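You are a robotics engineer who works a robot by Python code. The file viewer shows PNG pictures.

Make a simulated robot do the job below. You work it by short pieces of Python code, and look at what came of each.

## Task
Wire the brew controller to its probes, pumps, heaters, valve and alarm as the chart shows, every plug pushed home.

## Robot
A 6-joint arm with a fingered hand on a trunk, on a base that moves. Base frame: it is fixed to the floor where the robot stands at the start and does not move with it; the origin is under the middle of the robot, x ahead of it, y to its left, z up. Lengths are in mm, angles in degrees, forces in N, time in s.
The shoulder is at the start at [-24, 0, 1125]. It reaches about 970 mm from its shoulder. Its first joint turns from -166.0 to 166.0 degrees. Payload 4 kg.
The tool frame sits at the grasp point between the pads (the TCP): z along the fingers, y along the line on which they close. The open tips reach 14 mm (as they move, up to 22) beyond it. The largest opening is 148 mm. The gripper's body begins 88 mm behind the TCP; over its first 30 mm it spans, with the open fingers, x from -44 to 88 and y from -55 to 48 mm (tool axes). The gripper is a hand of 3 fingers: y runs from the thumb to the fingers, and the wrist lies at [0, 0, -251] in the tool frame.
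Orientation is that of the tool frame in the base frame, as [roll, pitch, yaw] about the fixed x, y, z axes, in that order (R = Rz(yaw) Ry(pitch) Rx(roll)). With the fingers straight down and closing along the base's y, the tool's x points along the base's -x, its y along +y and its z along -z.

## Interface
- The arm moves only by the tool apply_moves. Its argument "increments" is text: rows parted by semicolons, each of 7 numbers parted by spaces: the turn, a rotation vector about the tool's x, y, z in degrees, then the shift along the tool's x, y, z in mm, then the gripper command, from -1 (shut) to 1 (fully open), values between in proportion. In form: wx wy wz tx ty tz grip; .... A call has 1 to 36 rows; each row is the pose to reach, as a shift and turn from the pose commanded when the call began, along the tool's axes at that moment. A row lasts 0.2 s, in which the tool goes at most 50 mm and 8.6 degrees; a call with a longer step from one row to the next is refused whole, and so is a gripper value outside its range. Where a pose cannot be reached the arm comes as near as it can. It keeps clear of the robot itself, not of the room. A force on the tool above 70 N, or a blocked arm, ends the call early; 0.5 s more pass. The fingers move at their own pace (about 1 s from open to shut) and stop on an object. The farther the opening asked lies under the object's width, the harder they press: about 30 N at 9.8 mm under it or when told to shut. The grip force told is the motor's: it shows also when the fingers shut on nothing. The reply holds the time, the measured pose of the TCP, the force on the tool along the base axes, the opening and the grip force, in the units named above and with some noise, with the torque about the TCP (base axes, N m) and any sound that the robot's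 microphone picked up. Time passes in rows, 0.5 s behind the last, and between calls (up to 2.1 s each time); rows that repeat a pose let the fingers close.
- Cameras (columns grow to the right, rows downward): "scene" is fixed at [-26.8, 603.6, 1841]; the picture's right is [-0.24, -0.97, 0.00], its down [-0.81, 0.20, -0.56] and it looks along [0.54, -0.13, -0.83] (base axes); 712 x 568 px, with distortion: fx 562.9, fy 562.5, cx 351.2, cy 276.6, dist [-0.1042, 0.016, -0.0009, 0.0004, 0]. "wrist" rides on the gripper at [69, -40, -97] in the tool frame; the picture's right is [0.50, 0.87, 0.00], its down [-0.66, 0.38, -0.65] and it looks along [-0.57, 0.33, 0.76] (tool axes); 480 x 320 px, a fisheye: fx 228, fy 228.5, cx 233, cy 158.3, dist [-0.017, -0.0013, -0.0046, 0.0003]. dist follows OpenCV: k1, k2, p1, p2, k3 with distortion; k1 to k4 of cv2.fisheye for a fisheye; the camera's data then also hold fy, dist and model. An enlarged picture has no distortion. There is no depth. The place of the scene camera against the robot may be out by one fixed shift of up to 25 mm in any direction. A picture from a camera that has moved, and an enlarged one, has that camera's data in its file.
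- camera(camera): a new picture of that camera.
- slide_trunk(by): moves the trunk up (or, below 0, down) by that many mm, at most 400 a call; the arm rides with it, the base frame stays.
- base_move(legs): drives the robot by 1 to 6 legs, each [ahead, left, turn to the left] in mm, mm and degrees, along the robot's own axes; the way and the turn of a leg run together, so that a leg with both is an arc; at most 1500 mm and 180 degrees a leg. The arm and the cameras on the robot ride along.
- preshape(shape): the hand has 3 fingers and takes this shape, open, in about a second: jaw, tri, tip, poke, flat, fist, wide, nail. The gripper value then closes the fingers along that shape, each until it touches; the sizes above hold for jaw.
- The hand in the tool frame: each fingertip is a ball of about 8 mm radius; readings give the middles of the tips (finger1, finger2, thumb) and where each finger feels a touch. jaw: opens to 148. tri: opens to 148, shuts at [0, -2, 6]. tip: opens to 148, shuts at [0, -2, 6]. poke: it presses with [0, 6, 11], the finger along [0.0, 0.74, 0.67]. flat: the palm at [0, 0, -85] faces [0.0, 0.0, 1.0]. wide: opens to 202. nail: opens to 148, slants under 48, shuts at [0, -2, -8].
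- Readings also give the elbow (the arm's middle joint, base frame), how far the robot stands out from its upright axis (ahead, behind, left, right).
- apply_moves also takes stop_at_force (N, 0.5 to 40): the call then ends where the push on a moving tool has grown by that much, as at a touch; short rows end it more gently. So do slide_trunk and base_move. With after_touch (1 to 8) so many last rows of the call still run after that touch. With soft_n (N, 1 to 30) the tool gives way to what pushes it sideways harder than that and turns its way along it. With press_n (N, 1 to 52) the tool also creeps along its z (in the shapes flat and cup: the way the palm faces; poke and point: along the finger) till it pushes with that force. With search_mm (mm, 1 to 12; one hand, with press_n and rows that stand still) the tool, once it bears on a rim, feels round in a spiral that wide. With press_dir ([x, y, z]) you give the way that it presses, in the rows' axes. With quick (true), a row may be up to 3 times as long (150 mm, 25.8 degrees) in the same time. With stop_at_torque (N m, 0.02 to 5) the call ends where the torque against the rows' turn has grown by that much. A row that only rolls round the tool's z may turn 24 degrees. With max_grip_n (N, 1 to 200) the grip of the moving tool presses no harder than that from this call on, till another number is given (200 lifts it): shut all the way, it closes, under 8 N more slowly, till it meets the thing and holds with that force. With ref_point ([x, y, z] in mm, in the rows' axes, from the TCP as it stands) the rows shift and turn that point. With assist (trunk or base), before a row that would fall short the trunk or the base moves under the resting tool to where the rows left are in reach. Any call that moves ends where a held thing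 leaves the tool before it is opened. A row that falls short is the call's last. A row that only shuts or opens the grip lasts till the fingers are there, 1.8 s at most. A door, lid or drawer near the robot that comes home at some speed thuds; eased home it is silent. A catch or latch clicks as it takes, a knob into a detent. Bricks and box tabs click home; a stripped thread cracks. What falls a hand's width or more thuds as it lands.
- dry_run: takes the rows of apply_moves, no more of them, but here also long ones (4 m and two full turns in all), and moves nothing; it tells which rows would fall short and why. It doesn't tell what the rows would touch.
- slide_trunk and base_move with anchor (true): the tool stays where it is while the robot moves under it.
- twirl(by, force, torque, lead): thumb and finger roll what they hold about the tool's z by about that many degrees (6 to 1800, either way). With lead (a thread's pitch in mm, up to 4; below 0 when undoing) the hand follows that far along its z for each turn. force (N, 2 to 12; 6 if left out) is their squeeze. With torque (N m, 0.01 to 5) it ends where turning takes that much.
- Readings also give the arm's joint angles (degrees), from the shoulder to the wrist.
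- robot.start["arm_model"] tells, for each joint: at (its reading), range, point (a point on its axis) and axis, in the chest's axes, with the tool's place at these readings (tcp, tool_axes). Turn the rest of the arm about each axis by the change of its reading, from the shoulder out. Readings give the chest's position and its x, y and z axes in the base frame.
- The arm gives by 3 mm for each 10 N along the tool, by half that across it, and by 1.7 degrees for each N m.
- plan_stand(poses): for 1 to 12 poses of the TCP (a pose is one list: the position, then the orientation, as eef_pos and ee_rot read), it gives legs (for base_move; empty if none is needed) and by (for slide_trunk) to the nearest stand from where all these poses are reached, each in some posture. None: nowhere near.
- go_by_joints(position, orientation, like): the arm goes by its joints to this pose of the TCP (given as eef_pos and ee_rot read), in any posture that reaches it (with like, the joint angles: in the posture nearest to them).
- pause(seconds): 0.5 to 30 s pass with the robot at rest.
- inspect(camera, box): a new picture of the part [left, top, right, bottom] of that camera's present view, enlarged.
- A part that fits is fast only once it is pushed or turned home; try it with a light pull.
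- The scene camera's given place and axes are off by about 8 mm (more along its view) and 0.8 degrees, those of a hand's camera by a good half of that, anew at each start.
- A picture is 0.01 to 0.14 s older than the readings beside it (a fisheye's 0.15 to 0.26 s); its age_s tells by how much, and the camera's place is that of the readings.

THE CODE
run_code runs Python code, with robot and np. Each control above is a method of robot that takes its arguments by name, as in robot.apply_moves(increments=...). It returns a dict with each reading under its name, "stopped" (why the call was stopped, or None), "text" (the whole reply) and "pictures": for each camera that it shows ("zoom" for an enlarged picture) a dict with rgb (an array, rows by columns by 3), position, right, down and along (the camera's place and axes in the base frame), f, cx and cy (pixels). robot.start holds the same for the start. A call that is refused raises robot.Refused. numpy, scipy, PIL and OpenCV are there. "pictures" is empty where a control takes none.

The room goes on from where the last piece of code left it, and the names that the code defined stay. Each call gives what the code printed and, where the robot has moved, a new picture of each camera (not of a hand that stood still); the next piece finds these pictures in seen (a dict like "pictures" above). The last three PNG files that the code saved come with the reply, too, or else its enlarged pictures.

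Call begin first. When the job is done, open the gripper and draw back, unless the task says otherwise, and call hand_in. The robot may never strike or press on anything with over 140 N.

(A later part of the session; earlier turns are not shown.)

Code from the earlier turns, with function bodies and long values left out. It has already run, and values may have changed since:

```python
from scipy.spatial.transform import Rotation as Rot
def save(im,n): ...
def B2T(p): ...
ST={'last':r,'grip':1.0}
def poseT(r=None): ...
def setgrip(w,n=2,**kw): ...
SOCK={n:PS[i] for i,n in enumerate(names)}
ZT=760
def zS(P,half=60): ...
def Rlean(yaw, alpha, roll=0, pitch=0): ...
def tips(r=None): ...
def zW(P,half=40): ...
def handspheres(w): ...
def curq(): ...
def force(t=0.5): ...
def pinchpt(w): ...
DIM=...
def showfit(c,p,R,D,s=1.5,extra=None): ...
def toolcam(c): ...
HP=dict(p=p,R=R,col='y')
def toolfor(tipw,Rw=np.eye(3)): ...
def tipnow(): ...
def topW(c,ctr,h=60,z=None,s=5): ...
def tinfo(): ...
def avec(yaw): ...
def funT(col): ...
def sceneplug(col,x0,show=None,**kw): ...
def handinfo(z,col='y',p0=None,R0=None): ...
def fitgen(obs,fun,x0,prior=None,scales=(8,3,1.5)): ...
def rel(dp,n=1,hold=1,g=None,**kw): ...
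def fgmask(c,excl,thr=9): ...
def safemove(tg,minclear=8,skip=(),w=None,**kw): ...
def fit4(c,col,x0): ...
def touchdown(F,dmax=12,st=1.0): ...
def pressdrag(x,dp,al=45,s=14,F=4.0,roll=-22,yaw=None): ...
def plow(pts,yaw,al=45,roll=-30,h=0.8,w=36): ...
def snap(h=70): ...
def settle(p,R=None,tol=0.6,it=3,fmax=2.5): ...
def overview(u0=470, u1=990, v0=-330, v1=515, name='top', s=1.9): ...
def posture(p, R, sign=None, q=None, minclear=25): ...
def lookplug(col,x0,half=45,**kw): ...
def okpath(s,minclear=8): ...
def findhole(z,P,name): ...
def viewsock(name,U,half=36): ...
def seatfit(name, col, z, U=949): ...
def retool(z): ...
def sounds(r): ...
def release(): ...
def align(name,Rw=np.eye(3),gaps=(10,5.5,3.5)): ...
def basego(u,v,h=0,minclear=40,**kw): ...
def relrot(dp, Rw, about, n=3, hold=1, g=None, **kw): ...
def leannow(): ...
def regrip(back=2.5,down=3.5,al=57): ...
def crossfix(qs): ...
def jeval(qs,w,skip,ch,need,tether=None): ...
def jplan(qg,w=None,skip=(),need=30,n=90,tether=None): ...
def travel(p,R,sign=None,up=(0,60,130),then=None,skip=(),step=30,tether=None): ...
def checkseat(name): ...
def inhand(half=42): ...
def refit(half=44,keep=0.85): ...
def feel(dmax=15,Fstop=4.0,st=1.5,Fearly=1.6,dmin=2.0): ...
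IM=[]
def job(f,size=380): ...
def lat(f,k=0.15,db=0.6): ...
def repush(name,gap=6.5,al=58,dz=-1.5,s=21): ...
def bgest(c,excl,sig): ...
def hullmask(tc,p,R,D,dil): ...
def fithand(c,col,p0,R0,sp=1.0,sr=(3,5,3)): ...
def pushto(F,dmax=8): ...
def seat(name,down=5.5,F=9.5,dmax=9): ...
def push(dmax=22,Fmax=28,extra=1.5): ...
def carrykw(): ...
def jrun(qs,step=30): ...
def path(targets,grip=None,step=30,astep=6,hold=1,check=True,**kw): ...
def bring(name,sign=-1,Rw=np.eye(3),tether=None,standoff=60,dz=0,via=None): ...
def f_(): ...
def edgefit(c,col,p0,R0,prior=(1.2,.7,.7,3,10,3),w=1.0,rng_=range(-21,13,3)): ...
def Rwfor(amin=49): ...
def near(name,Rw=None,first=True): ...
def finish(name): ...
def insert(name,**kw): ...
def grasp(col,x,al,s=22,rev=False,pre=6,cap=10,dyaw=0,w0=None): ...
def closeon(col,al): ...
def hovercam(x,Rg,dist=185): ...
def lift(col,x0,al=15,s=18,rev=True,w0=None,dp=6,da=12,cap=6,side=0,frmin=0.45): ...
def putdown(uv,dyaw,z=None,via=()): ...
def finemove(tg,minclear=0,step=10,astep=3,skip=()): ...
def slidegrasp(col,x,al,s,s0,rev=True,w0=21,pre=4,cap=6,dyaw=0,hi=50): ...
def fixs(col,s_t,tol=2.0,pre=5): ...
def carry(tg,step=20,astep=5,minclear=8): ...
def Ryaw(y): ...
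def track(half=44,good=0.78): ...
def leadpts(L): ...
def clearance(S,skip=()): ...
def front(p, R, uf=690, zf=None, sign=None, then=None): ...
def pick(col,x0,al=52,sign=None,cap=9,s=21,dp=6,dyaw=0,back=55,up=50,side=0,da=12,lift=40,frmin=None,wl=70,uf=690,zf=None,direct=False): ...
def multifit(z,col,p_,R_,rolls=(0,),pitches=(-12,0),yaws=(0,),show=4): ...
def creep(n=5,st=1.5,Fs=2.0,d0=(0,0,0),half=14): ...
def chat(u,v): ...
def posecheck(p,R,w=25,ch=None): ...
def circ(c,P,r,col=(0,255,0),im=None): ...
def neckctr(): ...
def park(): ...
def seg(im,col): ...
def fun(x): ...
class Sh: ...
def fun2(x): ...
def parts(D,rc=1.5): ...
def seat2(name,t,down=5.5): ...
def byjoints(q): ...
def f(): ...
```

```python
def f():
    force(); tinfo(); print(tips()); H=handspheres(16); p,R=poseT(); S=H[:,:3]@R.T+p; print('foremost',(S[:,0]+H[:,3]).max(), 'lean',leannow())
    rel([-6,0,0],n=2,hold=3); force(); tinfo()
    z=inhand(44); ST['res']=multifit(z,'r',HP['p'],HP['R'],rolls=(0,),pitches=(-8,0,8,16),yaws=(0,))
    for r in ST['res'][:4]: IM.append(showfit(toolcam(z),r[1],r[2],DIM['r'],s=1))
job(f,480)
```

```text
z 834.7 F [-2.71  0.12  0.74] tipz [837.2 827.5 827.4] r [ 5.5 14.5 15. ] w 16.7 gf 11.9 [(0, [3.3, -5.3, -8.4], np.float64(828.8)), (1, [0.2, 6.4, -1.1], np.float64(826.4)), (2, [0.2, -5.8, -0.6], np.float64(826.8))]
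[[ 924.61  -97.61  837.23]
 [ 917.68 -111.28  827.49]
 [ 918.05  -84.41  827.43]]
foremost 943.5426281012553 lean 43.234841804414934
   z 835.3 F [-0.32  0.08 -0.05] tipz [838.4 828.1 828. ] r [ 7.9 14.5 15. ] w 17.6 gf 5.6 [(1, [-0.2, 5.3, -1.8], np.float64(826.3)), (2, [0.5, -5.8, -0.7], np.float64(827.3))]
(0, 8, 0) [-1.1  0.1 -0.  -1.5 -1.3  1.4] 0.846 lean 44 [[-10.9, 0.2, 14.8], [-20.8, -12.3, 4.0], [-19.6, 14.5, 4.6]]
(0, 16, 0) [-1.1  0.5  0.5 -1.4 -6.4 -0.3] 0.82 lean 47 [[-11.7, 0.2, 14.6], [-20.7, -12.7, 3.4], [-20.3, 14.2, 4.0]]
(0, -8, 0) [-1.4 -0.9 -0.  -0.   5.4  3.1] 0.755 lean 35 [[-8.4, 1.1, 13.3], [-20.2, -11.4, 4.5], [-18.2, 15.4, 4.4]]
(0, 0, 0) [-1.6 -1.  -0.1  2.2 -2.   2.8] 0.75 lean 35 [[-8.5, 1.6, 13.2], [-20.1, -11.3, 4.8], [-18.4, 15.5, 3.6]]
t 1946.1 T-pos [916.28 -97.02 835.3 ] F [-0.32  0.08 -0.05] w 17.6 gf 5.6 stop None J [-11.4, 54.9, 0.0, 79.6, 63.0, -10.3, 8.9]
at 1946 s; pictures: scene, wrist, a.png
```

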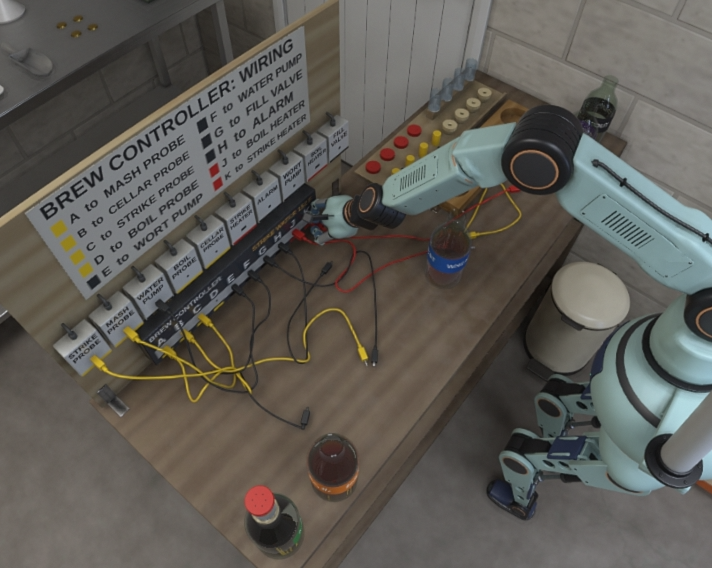

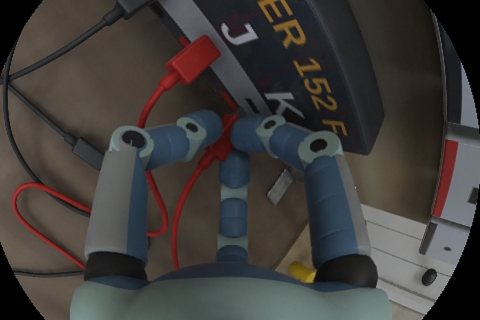

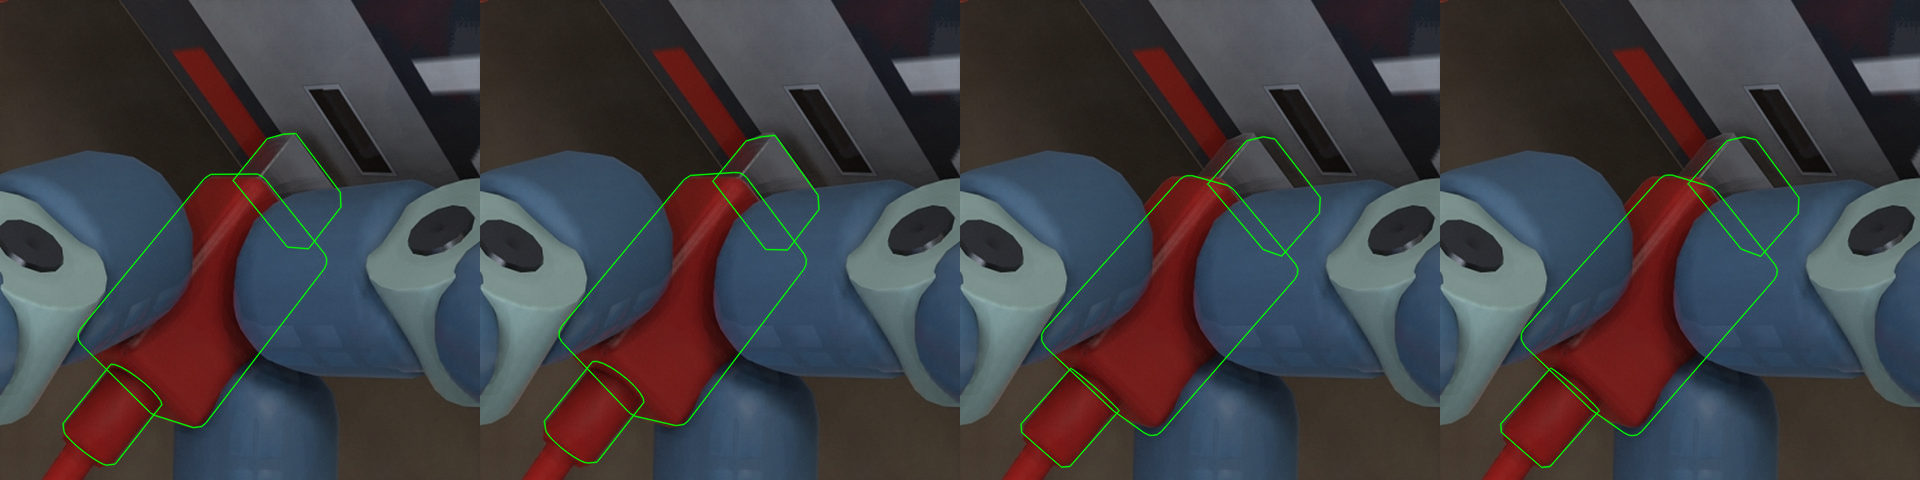

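```python
HP.update(p=ST['res'][0][1],R=ST['res'][0][2])
def near(name,Rw=None,first=True):
    S=SOCK[name]+ST.get('off',0); S[0]=ST.get('U',949.); R0=np.eye(3) if Rw is None else Rw
    if first:
        pp,Rt=toolfor(S-[(20 if len(name)>1 else 40),0,0],R0); safemove([(pp,Rt)],step=15,minclear=2); IM.append(track())
    pp,Rt=toolfor(S-[12,0,0],Rwfor() if Rw is None else Rw); safemove([(pp,Rt)],step=8,astep=2,minclear=0); print('J',curq())
    IM.append(track(good=0.7)); IM.append(align(name,gaps=(10,6.5,4.5))[60:540,60:540])
def f():
    rel([-4,0,2],hold=1); ST['off']=np.array([0,-3.,-4.]); near('K',first=False); tinfo()
job(f,700)
```

```text
lean in hand 44, nose up 5
J [-12.   54.4   0.   85.   34.8 -18.8  39.8]
track [-0.3 -0.  -0.3 -0.  -1.4 -0.5] 0.62 0.84 taken lean 43
hole [949.   -96.11 826.51] size [13.75  5.88] tip [937.67 -96.8  827.69] tip-hole [-11.33  -0.69   1.17]
hole [949.   -96.3  825.87] size [13.88  6.12] tip [942.96 -95.79 826.69] tip-hole [-6.04  0.52  0.81]
hole [949.   -96.91 825.41] size [14.62  6.38] tip [944.95 -96.8  825.59] tip-hole [-4.05  0.12  0.18]
   z 834.2 F [ 0.23 -0.23  0.19] tipz [838.1 825.3 827.2] r [ 7.9 15.5 15. ] w 17.5 gf 5.6 [(1, [0.1, 6.0, -0.2], np.float64(825.1)), (2, [0.2, -5.3, -0.1], np.float64(827.0))]
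t 1952.5 T-pos [916.56 -95.98 834.2 ] F [ 0.23 -0.23  0.19] w 17.5 gf 5.6 stop None J [-11.8, 55.4, 0.0, 83.0, 36.3, -17.8, 38.0]
at 1953 s; pictures: scene, wrist, a.png
```

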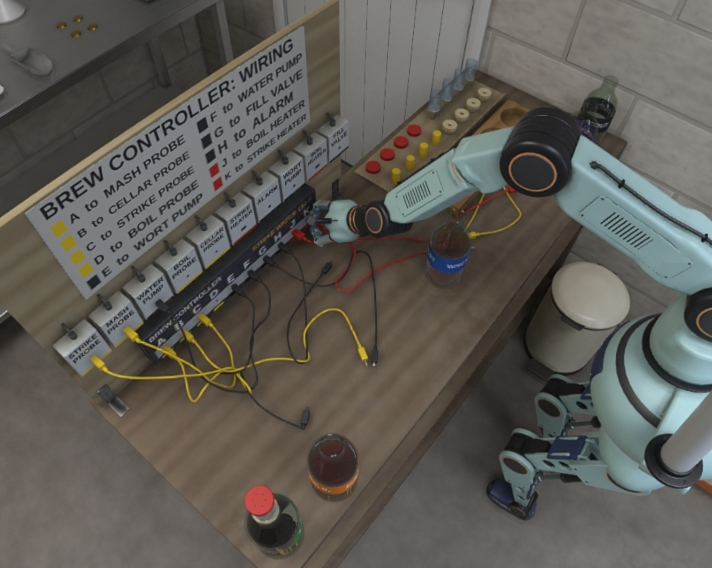

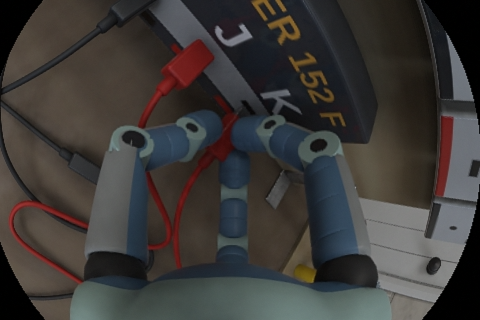

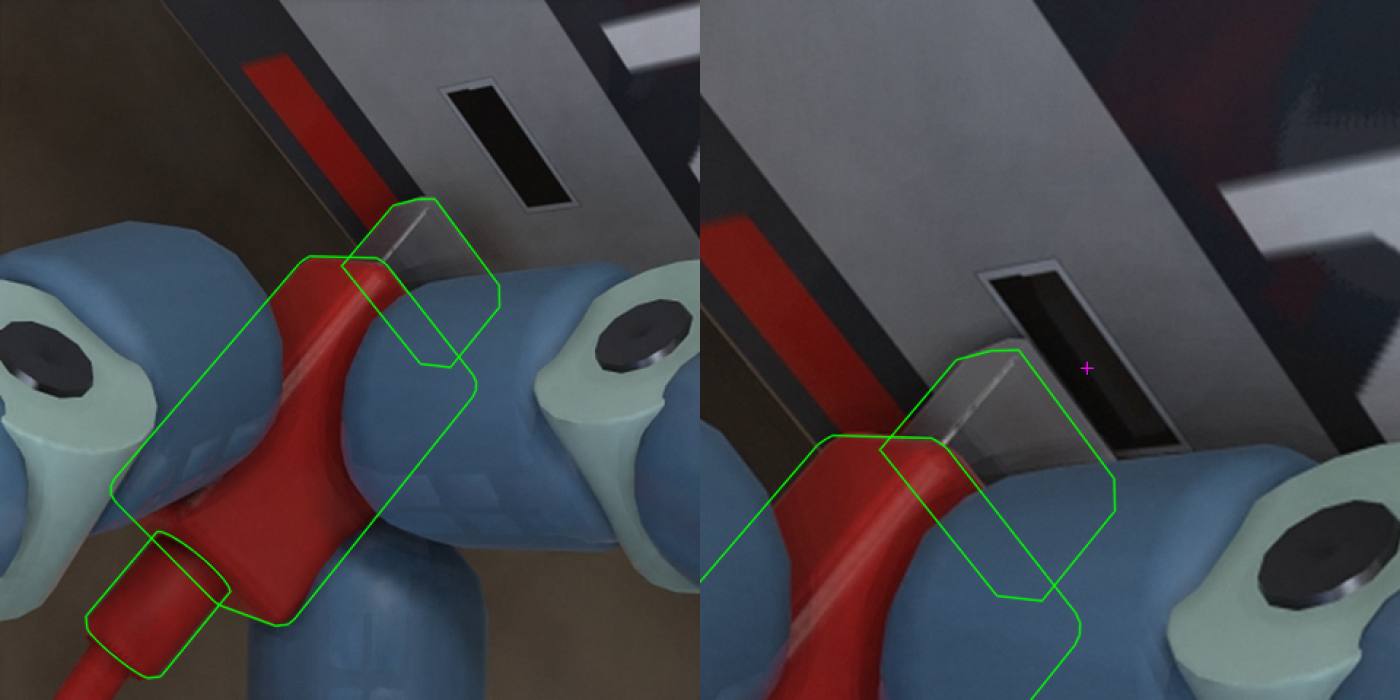

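```python
job(lambda: creep(5,d0=(0,0.2,1.0),Fs=2.5,half=18),390)
```

```text
[945.2 -96.7 827. ] [-0.9  0.   0.3]
   [946.6 -95.4 827.7] [-1.2 -0.   0.2]
   [948.8 -98.6 827.4] [-2.7  0.6  0.5]
t 1957.1 T-pos [920.45 -97.8  836.  ] F [-2.04  0.36  0.13] w 17.3 gf 11.9 stop None J [-11.8, 55.6, 0.0, 82.1, 37.5, -17.3, 36.8]
at 1957 s; pictures: scene, wrist, a.png
```

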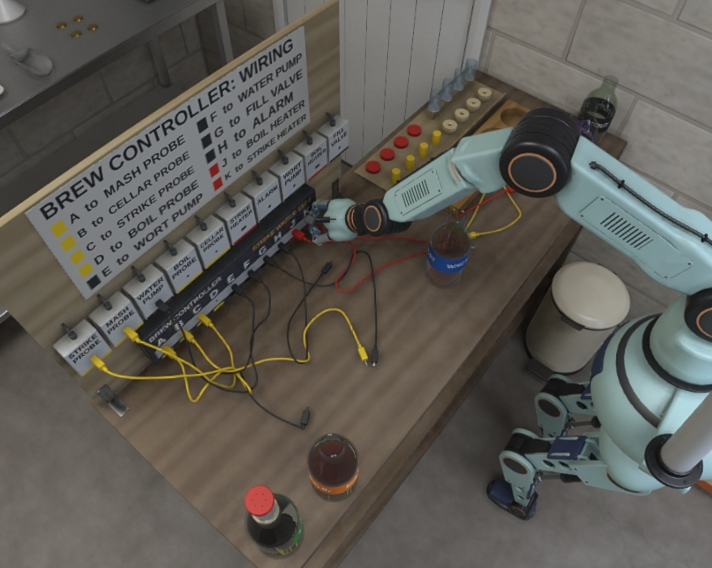

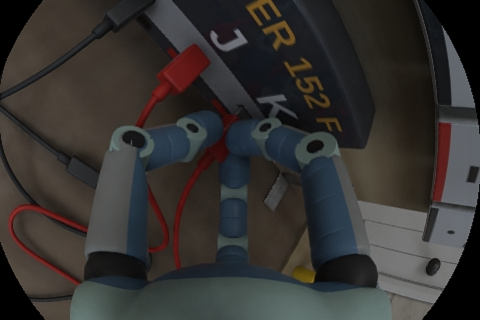

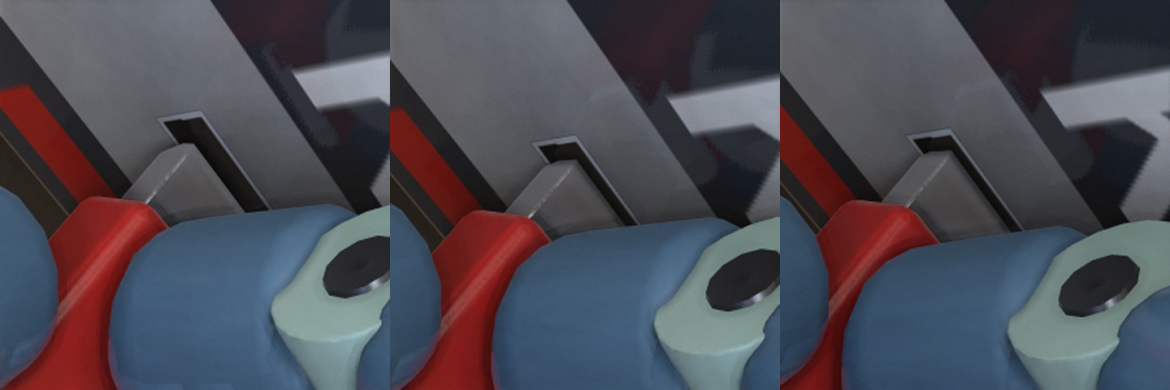

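```python
def half(F=9.5,dmax=7.5,d0=None):
    if d0 is not None: rel(d0,hold=2)
    ST['t'],ST['ok']=pushto(F,dmax); IM.append(np.clip(zW(tipnow(),22)['rgb']*1.6,0,255).astype(np.uint8)); IM.append(np.clip(inhand(45)['rgb']*1.6,0,255).astype(np.uint8)); tinfo()
job(lambda: half(d0=[0,0.6,0.2]),480)
```

```text
pushto 1.5: -2.5 -0.1 0.2  | 3.0: -3.7 -0.1 0.6  | 4.5: -6.9 0.1 1.4  | 6.0: -9.8 0.3 1.9 
   z 837.6 F [-9.76  0.25  1.86] tipz [839.7 829.1 830.6] r [ 4.6 14.9 13.8] w 17.2 gf 11.4 [(0, [3.5, -5.0, -8.0], np.float64(831.7)), (1, [-0.4, 5.0, -0.2], np.float64(828.8)), (2, [0.6, -4.3, -0.0], np.float64(830.6))]
t 1962.9 T-pos [922.42 -93.4  837.6 ] F [-9.76  0.25  1.86] w 17.2 gf 11.4 stop None J [-11.8, 55.9, 0.0, 81.0, 39.5, -16.6, 34.6]
at 1963 s; pictures: scene, wrist, a.png
```

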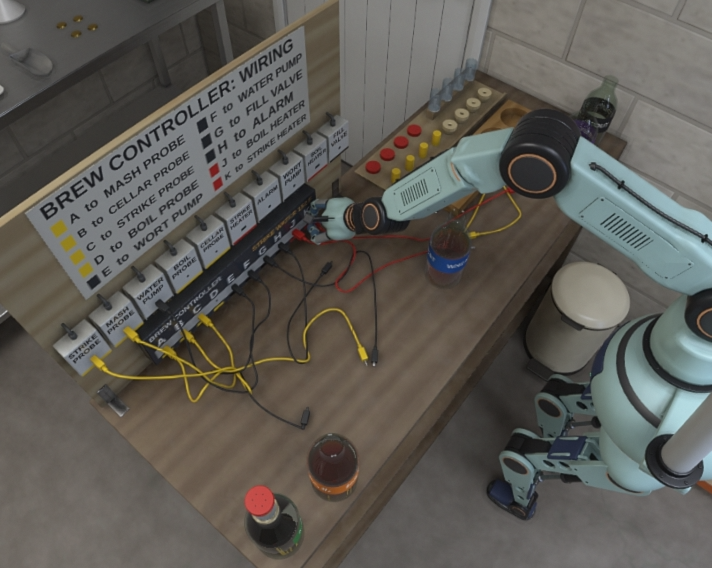

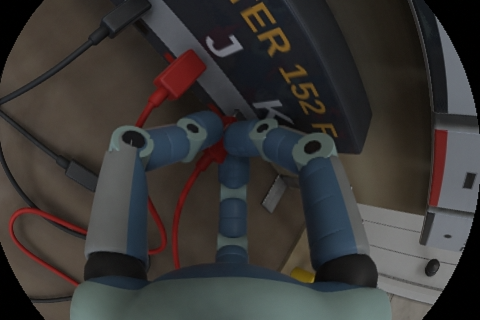

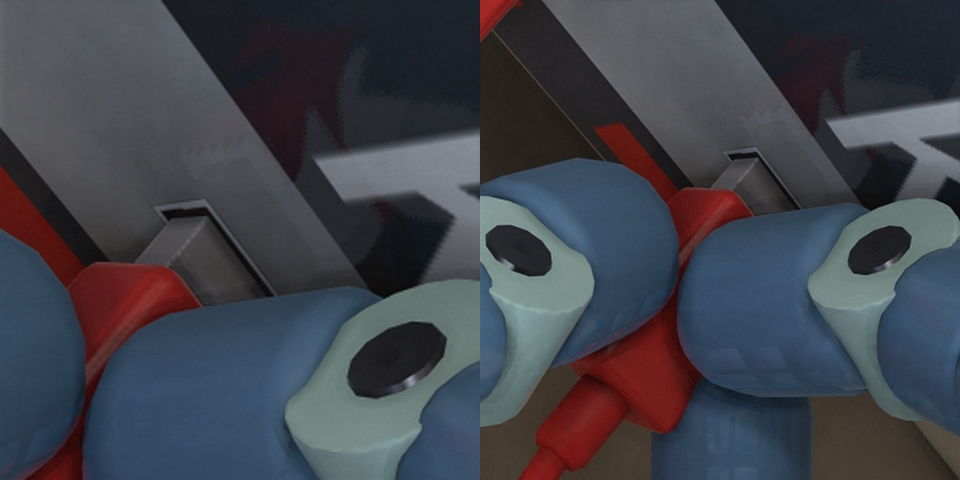

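```python
def worldpose(show=2,**kw):
    z=inhand(44); res=multifit(z,HP['col'],HP['p'],HP['R'],show=show,**kw); p,R=poseT()
    for r in res[:show]:
        print('  yaw,pitch(+down),roll',Rot.from_matrix(R@r[2]).as_euler('ZYX',degrees=True).round(1),'face',(p+R@r[1]).round(1)); IM.append(showfit(toolcam(z),r[1],r[2],DIM[HP['col']],s=1))
    return res
job(lambda: worldpose(3,pitches=(-6,0,6),rolls=(-6,0,6)),600)
```

```text
(0, -6, 0) [-1.  -0.4 -1.   0.4 11.  -1.8] 0.836 lean 48 [[-13.4, 1.3, 15.2], [-19.5, -11.8, 4.8], [-19.4, 13.6, 6.1]]
(-6, 0, 0) [-1.1 -0.4 -1.2  5.   4.7 -1.3] 0.832 lean 47 [[-13.3, 0.9, 15.2], [-19.5, -11.9, 4.5], [-19.3, 13.5, 6.5]]
(0, 6, 0) [-1.  -0.2 -0.8  0.9 -0.2 -2.2] 0.827 lean 48 [[-13.6, 1.2, 14.9], [-19.4, -12.0, 4.5], [-19.6, 13.4, 5.7]]
  yaw,pitch(+down),roll [-2.3 -1.6  0.5] face [940.8 -95.2 824.9]
  yaw,pitch(+down),roll [-2.1 -2.  -1. ] face [940.8 -95.2 825. ]
  yaw,pitch(+down),roll [-2.7 -0.8  0.8] face [940.7 -95.1 825. ]
t 1962.9 T-pos [922.42 -93.4  837.6 ] F [-9.76  0.25  1.86] w 17.2 gf 11.4 stop None J [-11.8, 55.9, 0.0, 81.0, 39.5, -16.6, 34.6]
at 1963 s; pictures: a.png
```

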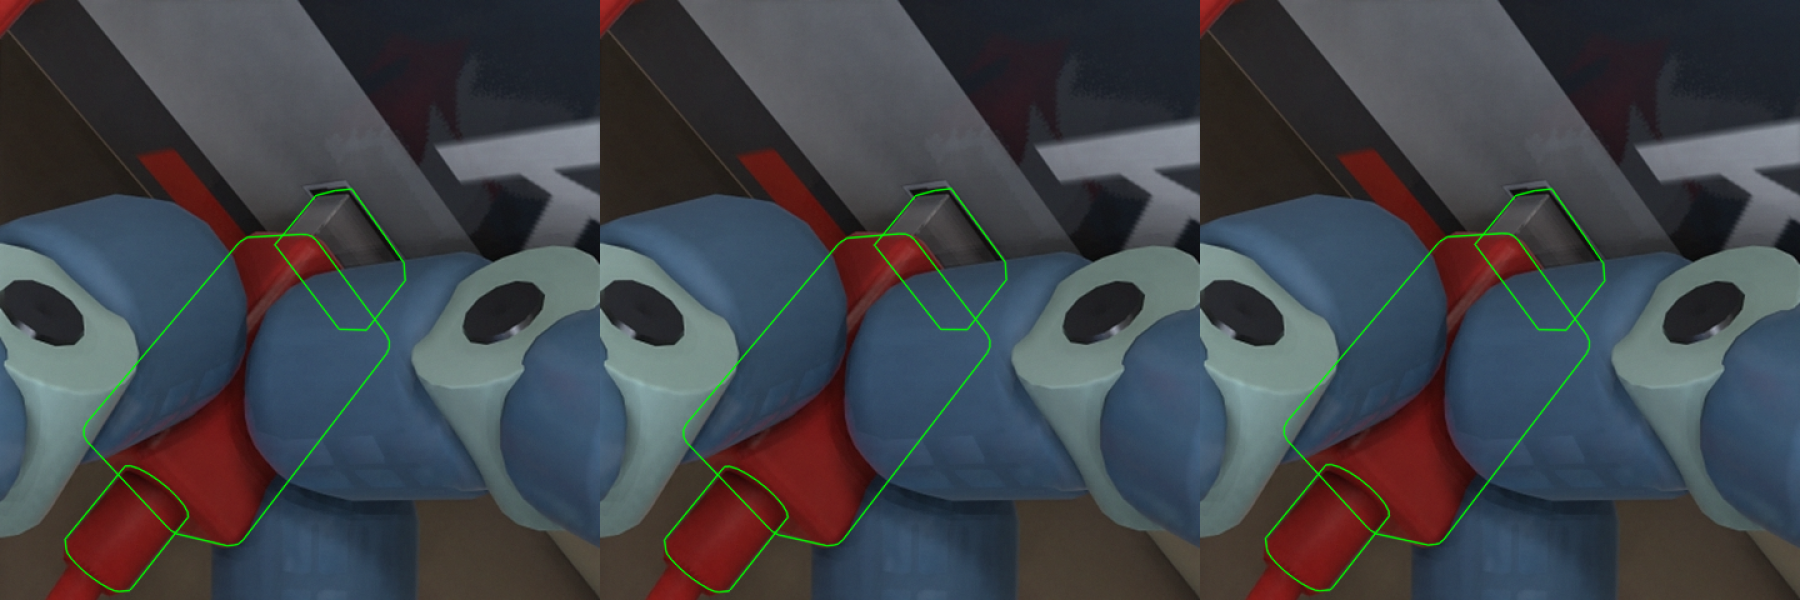

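```python
def wiggle(seq,half_=18):
    for d in seq:
        r=rel(d,hold=3); f=B2T(r['mean force']); print('  ',d,f.round(1),r.get('heard',''))
    IM.append(np.clip(zW(tipnow(),half_)['rgb']*1.6,0,255).astype(np.uint8))
def f():
    wiggle([[-1.5,0,0]]); wiggle([[0,1,0],[0,0,-1]]); wiggle([[0,-2,0],[0,0,1]]); wiggle([[0,1,1],[0,0,-1.5]]); tinfo()
job(f,480)
```

```text
[-1.5, 0, 0] [-7.1  0.   1. ] 
   [0, 1, 0] [-4.7 -1.2  1. ] 
   [0, 0, -1] [-5.7 -0.3  1.9] 
   [0, -2, 0] [-6.9  1.5  2.5] 
   [0, 0, 1] [-5.2  1.4  1.4] 
   [0, 1, 1] [-5.4  1.2  0.5] 
   [0, 0, -1.5] [-5.3  0.7  1.9] 
   z 836.1 F [-5.34  0.65  1.9 ] tipz [839.9 828.7 828.9] r [ 4.9 13.4 15.2] w 18.2 gf 11.6 [(0, [5.0, -4.8, -8.5], np.float64(831.4)), (1, [-0.5, 4.0, -0.3], np.float64(828.4)), (2, [-0.3, -6.2, -0.2], np.float64(828.8))]
t 1969.3 T-pos [922.51 -94.1  836.1 ] F [-5.34  0.65  1.9 ] w 18.2 gf 11.6 stop None J [-11.8, 56.0, 0.0, 81.1, 38.8, -16.8, 35.3]
at 1969 s; pictures: scene, wrist, a.png
```

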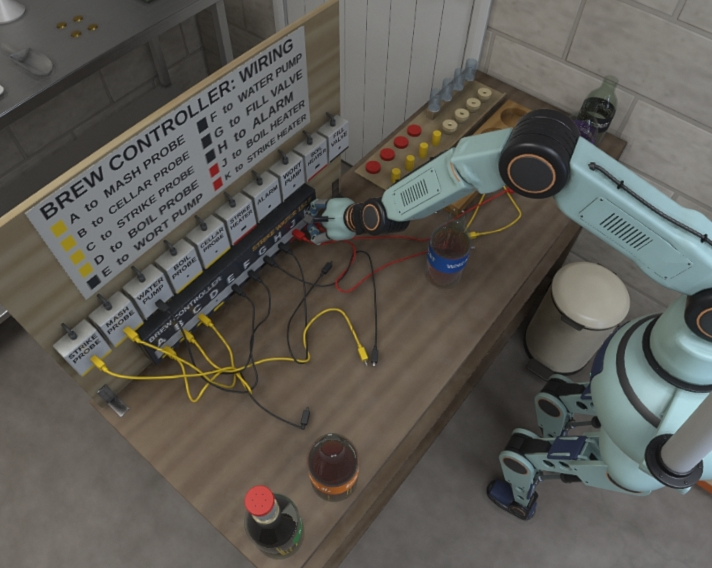

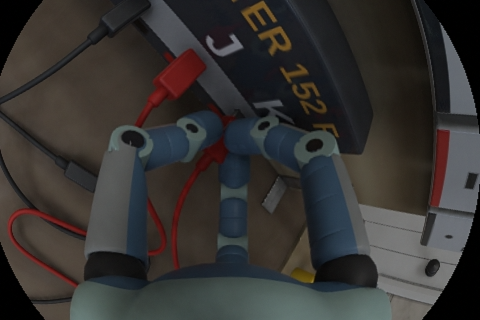

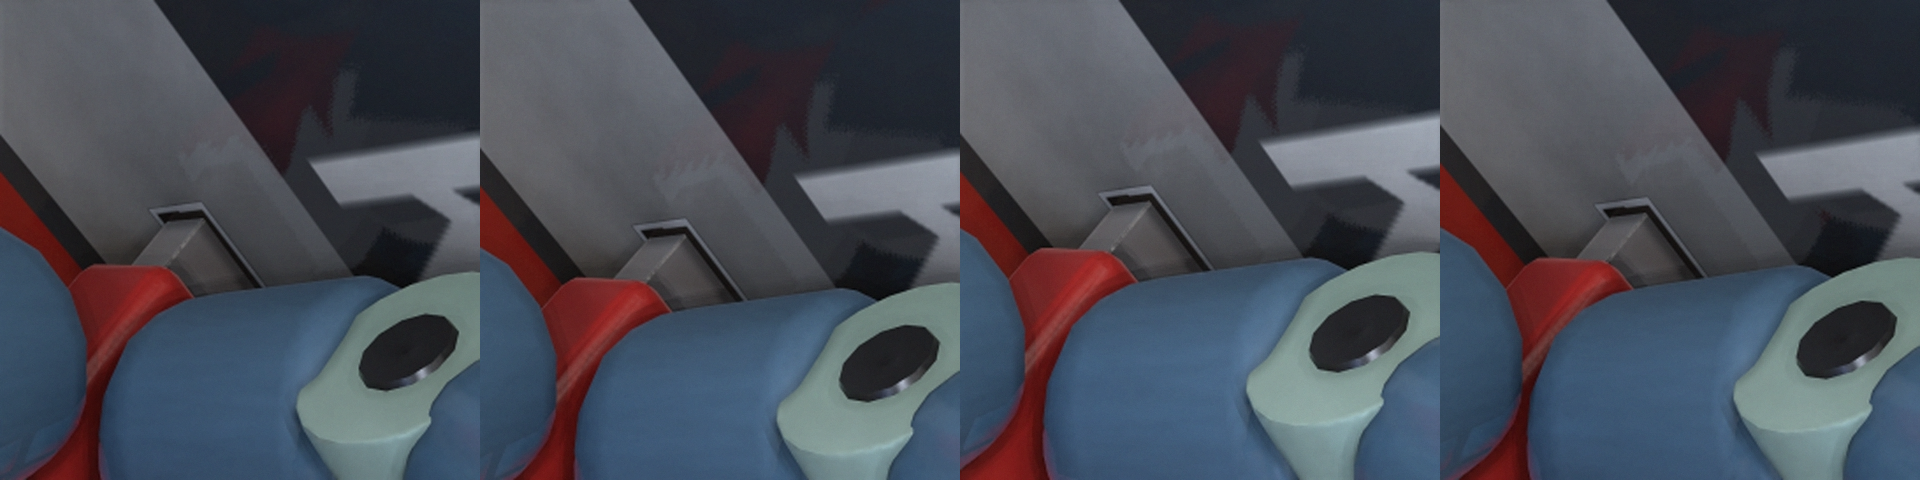

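```python
def f():
    wiggle([[1.2,0.6,0]]); wiggle([[0.6,0.8,0],[0,-1.6,0]]); wiggle([[0.5,1.4,0.5],[0,-0.8,-0.5]]); tinfo(); IM.append(np.clip(inhand(45)['rgb']*1.6,0,255).astype(np.uint8))
job(f,480)
```

```text
[1.2, 0.6, 0] [-6.3 -0.7  2.2] 
   [0.6, 0.8, 0] [-7.5 -0.2  2.1] 
   [0, -1.6, 0] [-7.3  1.2  1.8] 
   [0.5, 1.4, 0.5] [-7.4 -0.5  2.2] 
   [0, -0.8, -0.5] [-7.   0.2  3. ] 
   z 836.9 F [-7.04  0.25  2.95] tipz [839.5 828.7 829.7] r [ 4.3 15.2 14.6] w 18.3 gf 11.7 [(0, [5.6, -3.5, -8.0], np.float64(831.5)), (1, [-0.4, 5.5, -0.2], np.float64(828.5)), (2, [-0.7, -5.3, 0.1], np.float64(829.7))]
t 1973.8 T-pos [921.93 -94.03 836.9 ] F [-7.04  0.25  2.95] w 18.3 gf 11.7 stop None J [-11.9, 56.1, 0.0, 80.7, 39.9, -16.5, 34.2]
at 1974 s; pictures: scene, wrist, a.png
```

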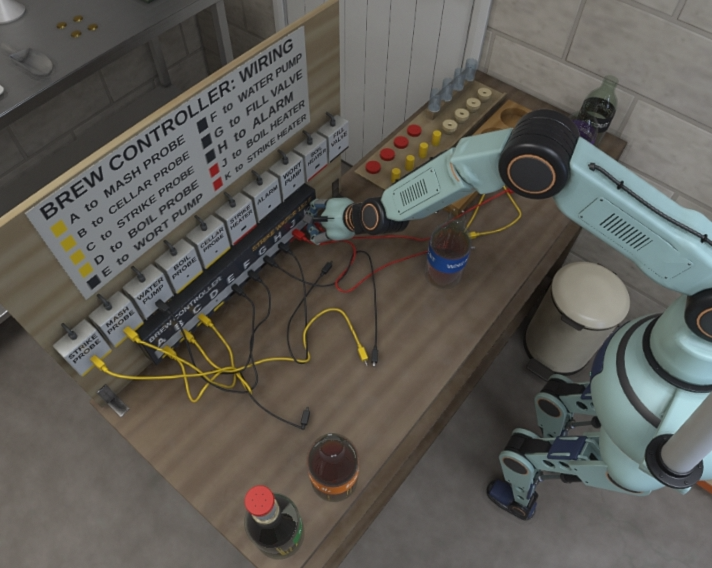

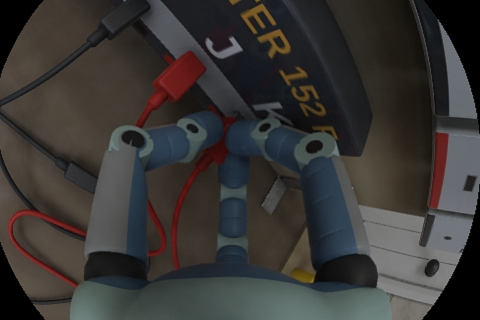

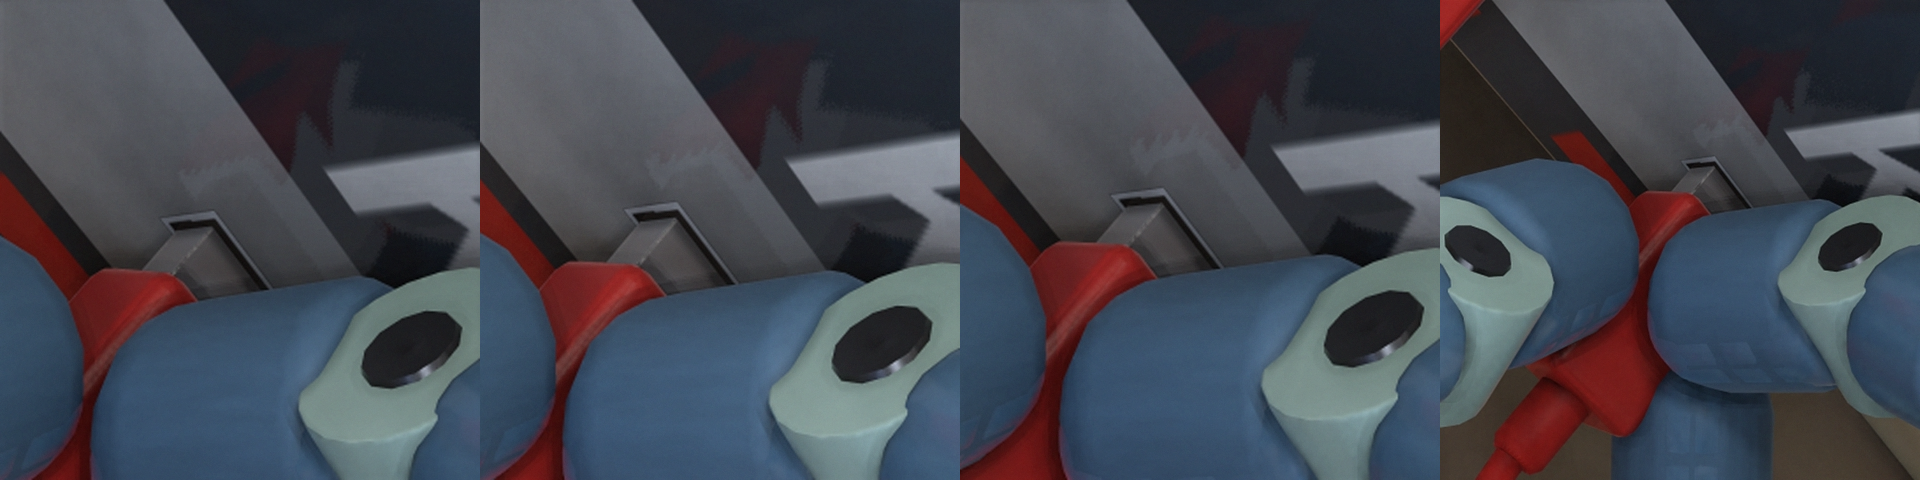

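```python
job(lambda: seat2('K',9,down=6),480)
```

```text
z 832.3 F [-1.72 -0.55  4.85] tipz [838.  824.7 825.9] r [ 8.7 14.4 13.4] w 16.3 gf 21.5 [(0, [7.1, -5.5, -6.0], np.float64(832.0)), (1, [-0.5, 4.8, -0.3], np.float64(824.3)), (2, [0.9, -4.7, -0.6], np.float64(825.3))]
   push 3: -6.4 0.3 8  | 6: -10.9 -0.5 9.5  | 9: -15.4 0.2 10.1  | 11: -16.3 0.5 10.9  | 13: -17.7 0.8 11.1  | 15: -13 4 4.1 
HALT stopped in row 4: the held thing left the tool; the commanded pose is now the measured one
t 1988.5 T-pos [932.28 -92.47 830.8 ] F [-9.65  1.12  3.02] w 0.0 gf 13.3 stop stopped in row 4: the held thing left the tool; the commanded pose is now the measured one J [-12.2, 58.7, 0.0, 82.0, 26.1, -27.1, 48.3]
at 1989 s; pictures: scene, wrist, a.png
```

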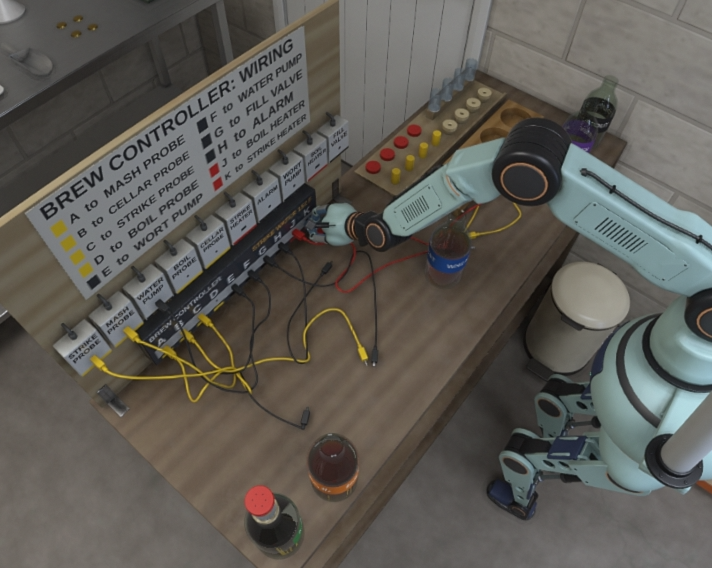

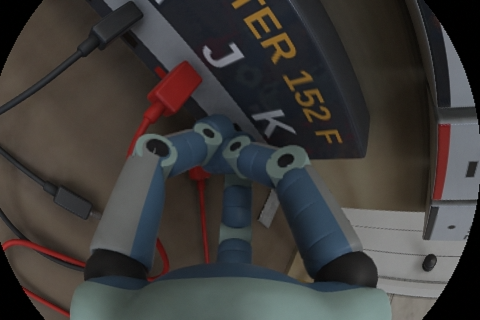

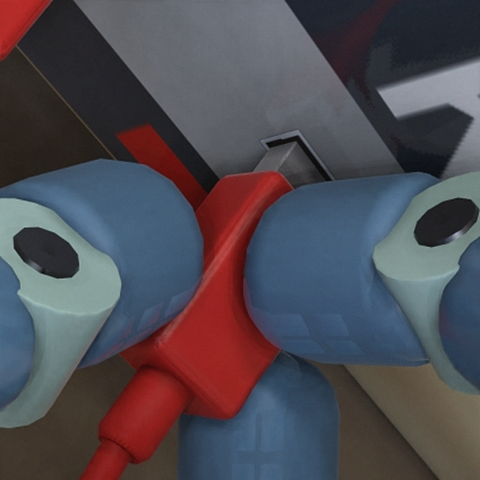

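```python
def f():
    rel([-15,0,0],n=2,hold=1); rel([-45,0,25],n=4,hold=1); setgrip(70); force()
    IM.append(np.clip(zW(SOCK['K']+[0,-3,-4],16)['rgb']*1.6,0,255).astype(np.uint8))
    z=zW([890,-110,ZT+6],75); ST['z']=z; IM.append(np.clip(z['rgb']*1.6,0,255).astype(np.uint8)); IM.append(np.clip(topW(z,[880,-110],70,z=ZT+9)*1.6,0,255).astype(np.uint8))
job(f,640)
```

```text
t 1995.2 T-pos [874.37 -91.7  856.7 ] F [-0.06  0.13 -0.13] w 69.3 gf 0.0 stop None J [-13.7, 50.6, 0.0, 97.4, 23.4, -34.0, 52.8]
at 1995 s; pictures: scene, wrist, a.png
```

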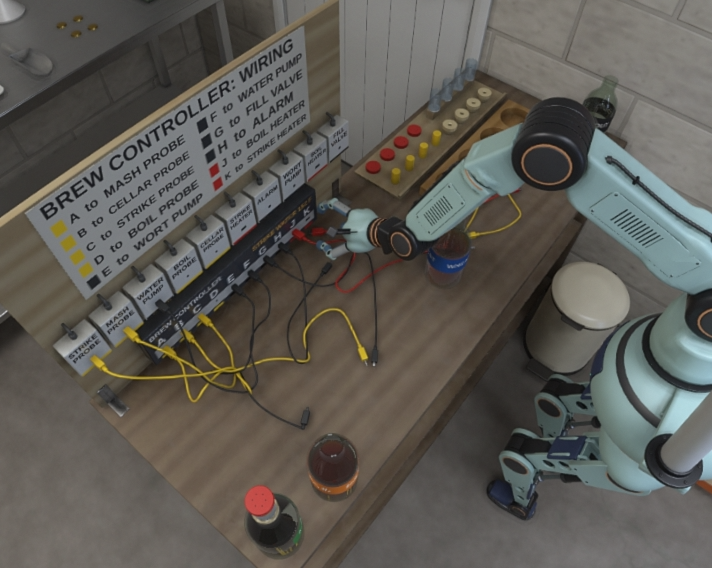

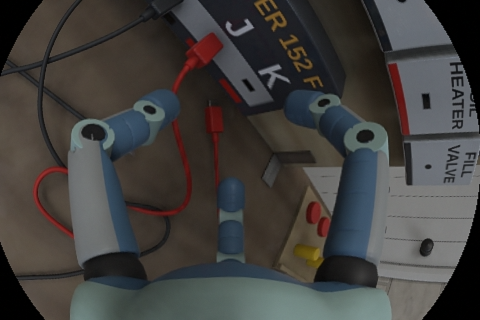

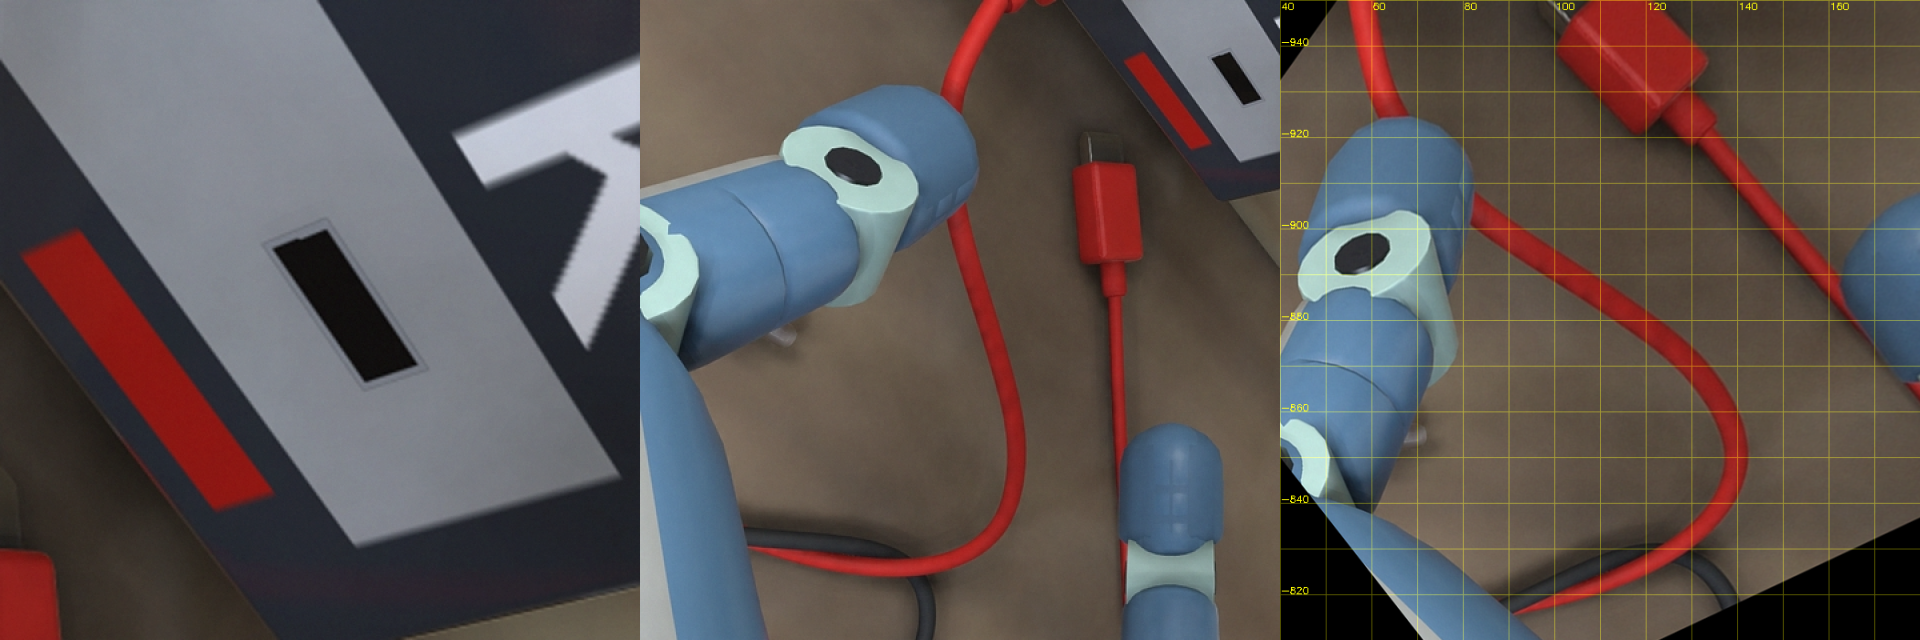

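```python
x,fr,im=lookplug('r',[947,-107,42],dp=8,da=15); ST['x']=x; a=avec(x[2])
for al,s,dy in ((52,22,0),(56,22,0),(52,22,10),(56,23,10),(52,33,0)):
    Rg=Rlean(x[2]+dy,al); pg=np.r_[x[:2],ZT+9.3]-a*s-Rg@pinchpt(28); print(al,s,dy,posecheck(pg,Rg,w=28)[:1],posecheck(pg+[0,0,12],Rg,w=28)[0][1])
save(im,'a')
```

```text
wrist fit [ 949.88 -108.3    43.88] 0.39 1.0 113
52 22 0 [([4, 70, 0, 61, -91, -36, 117], {'wheat': 41, 'board': 30, 'ctrl': -6})] {'board': 30, 'ctrl': -8}
56 22 0 [([5, 71, 0, 62, -83, -39, 110], {'wheat': 34, 'board': 32, 'ctrl': -6})] {'wheat': 40, 'board': 32, 'ctrl': -6}
52 22 10 [([6, 75, 0, 49, -105, -45, 125], {'board': 29, 'ctrl': -5})] {'board': 29, 'ctrl': -5}
56 23 10 [([7, 76, 0, 50, -99, -47, 119], {'wheat': 44, 'board': 30, 'ctrl': -3})] {'board': 30, 'ctrl': -3}
52 33 0 [([5, 69, 0, 63, -89, -37, 115], {'wheat': 41, 'board': 38, 'ctrl': 1})] {'board': 38, 'ctrl': 0}
at 1996 s; pictures: scene, wrist, a.png
```

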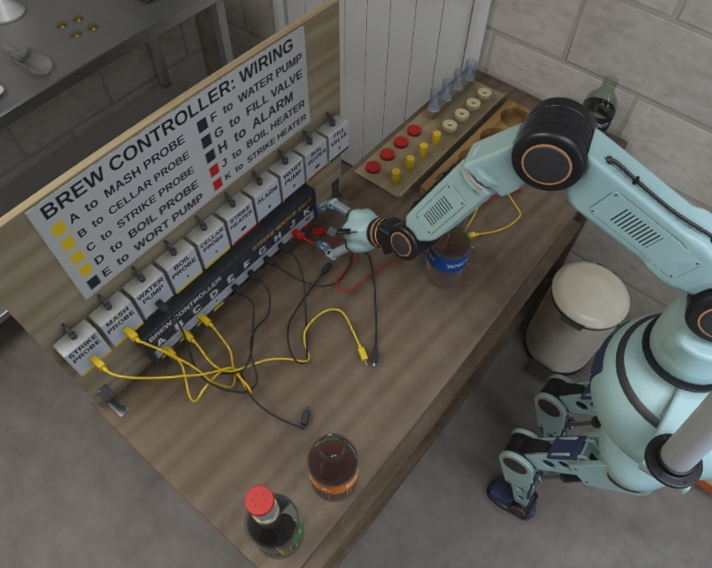

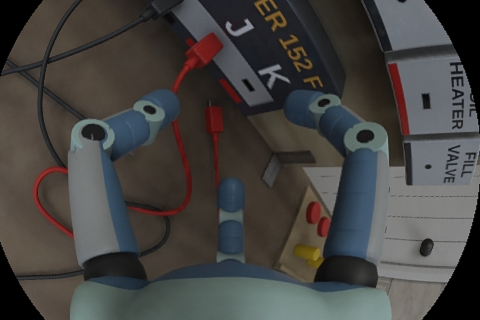

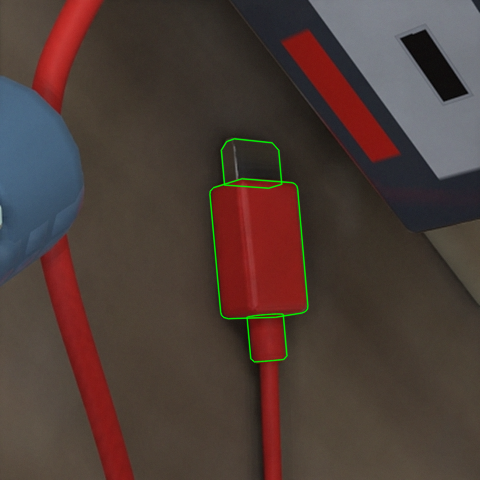

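```python
x=ST['x']; a=avec(x[2])
for al,s,dy in ((52,34,0),(56,34,0),(56,35,8)):
    Rg=Rlean(x[2]+dy,al); pg=np.r_[x[:2],ZT+9.3]-a*s-Rg@pinchpt(17); print(al,s,dy,posecheck(pg,Rg,w=17)[:1],posecheck(pg+[0,0,12]-a*8,Rg,w=17)[0][1])
def f():
    al=56; Rg=Rlean(x[2]+5,al); pg=np.r_[x[:2],ZT+9.3]-a*34.5-Rg@pinchpt(17); setgrip(17,3,max_grip_n=6)
    finemove([(np.array([860,-130,860.]),Rlean(20,56)),(pg-a*30+[0,0,45],Rg),(pg-a*10+[0,0,10],Rg)],minclear=4,step=15,astep=5); settle(pg-a*3+[0,0,6],Rg)
    touchdown(2.5,dmax=12,st=1.3); IM.append(np.clip(inhand(60)['rgb']*1.6,0,255).astype(np.uint8)); tinfo()
    xx,fr,im=lookplug('r',x); IM.append(im); print([round(float(-(t[:2]-xx[:2])@a[:2]),1) for t in tips()])
job(f,600)
```

```text
52 34 0 [([5, 69, 0, 64, -89, -37, 114], {'wheat': 39, 'board': 43, 'ctrl': 7})] {'ctrl': 11}
56 34 0 [([6, 70, 0, 65, -82, -40, 107], {'wheat': 33, 'board': 44, 'ctrl': 8})] {'wheat': 40, 'ctrl': 12}
56 35 8 [([7, 73, 0, 56, -94, -46, 115], {'wheat': 45, 'board': 42, 'ctrl': 10})] {'ctrl': 14}
HALT refused q [  7.  70.   0.  63. -89. -44. 110.] err 0.0 jump 11 marg 46 clear {'wheat': -19, 'table': 11, 'ctrl': 15}
t 1997.4 T-pos [874.37 -91.7  856.7 ] F [ 0.01 -0.08 -0.42] w 16.2 gf 0.1 stop None J [-13.7, 50.6, 0.0, 97.4, 23.4, -34.0, 52.8]
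at 1997 s; pictures: scene, wrist
```

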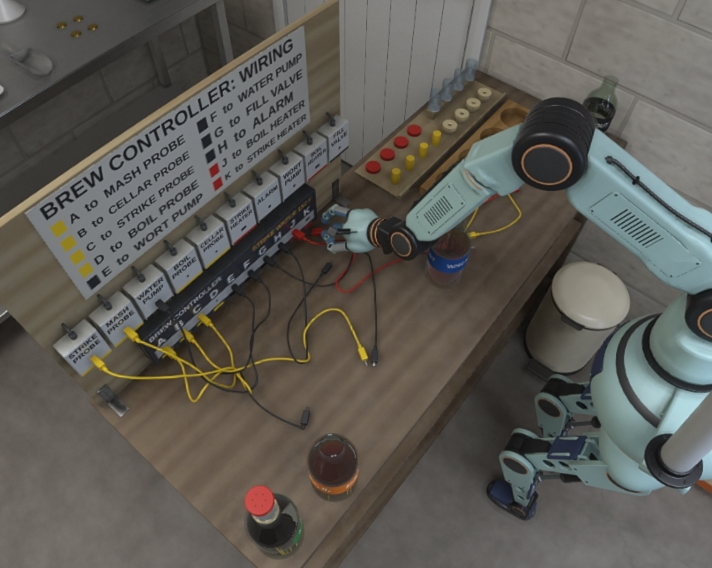

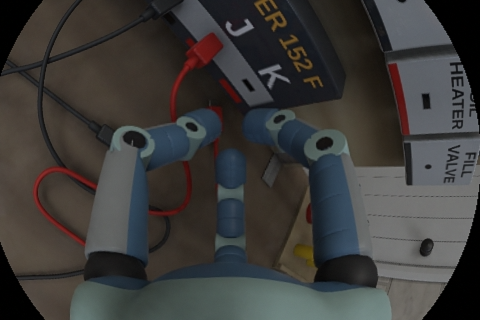

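```python
def f():
    al=54; Rg=Rlean(x[2]+6,al); pg=np.r_[x[:2],ZT+9.3]-a*34.5-Rg@pinchpt(17)
    finemove([(np.array([890,-100,895.]),Rlean(5,54)),(np.array([895,-150,895.]),Rlean(40,54)),(pg-a*22+[0,0,45],Rg),(pg-a*10+[0,0,10],Rg)],minclear=4,step=15,astep=5); settle(pg-a*2+[0,0,6],Rg)
    touchdown(2.5,dmax=12,st=1.3); IM.append(np.clip(inhand(60)['rgb']*1.6,0,255).astype(np.uint8)); tinfo()
    xx,fr,im=lookplug('r',x); IM.append(im); print([round(float(-(t[:2]-xx[:2])@a[:2]),1) for t in tips()])
job(f,600)
```

```text
z 779.2 F [-0.22  0.67  4.73] tipz [788.2 769.4 768.4] r [16.  15.5 17. ] w 16.0 gf 0.1 [(2, [4.4, 2.1, -8.2], np.float64(760.1))]
wrist fit [ 950.42 -105.59   45.02] 0.42 0.96 57
[24.0, 37.3, 40.2]
t 2009.8 T-pos [ 923.15 -133.12  778.9 ] F [-0.17  0.43  5.16] w 17.0 gf 0.0 stop None J [6.5, 71.8, 0.0, 58.8, -94.1, -42.9, 115.3]
at 2010 s; pictures: scene, wrist, a.png
```

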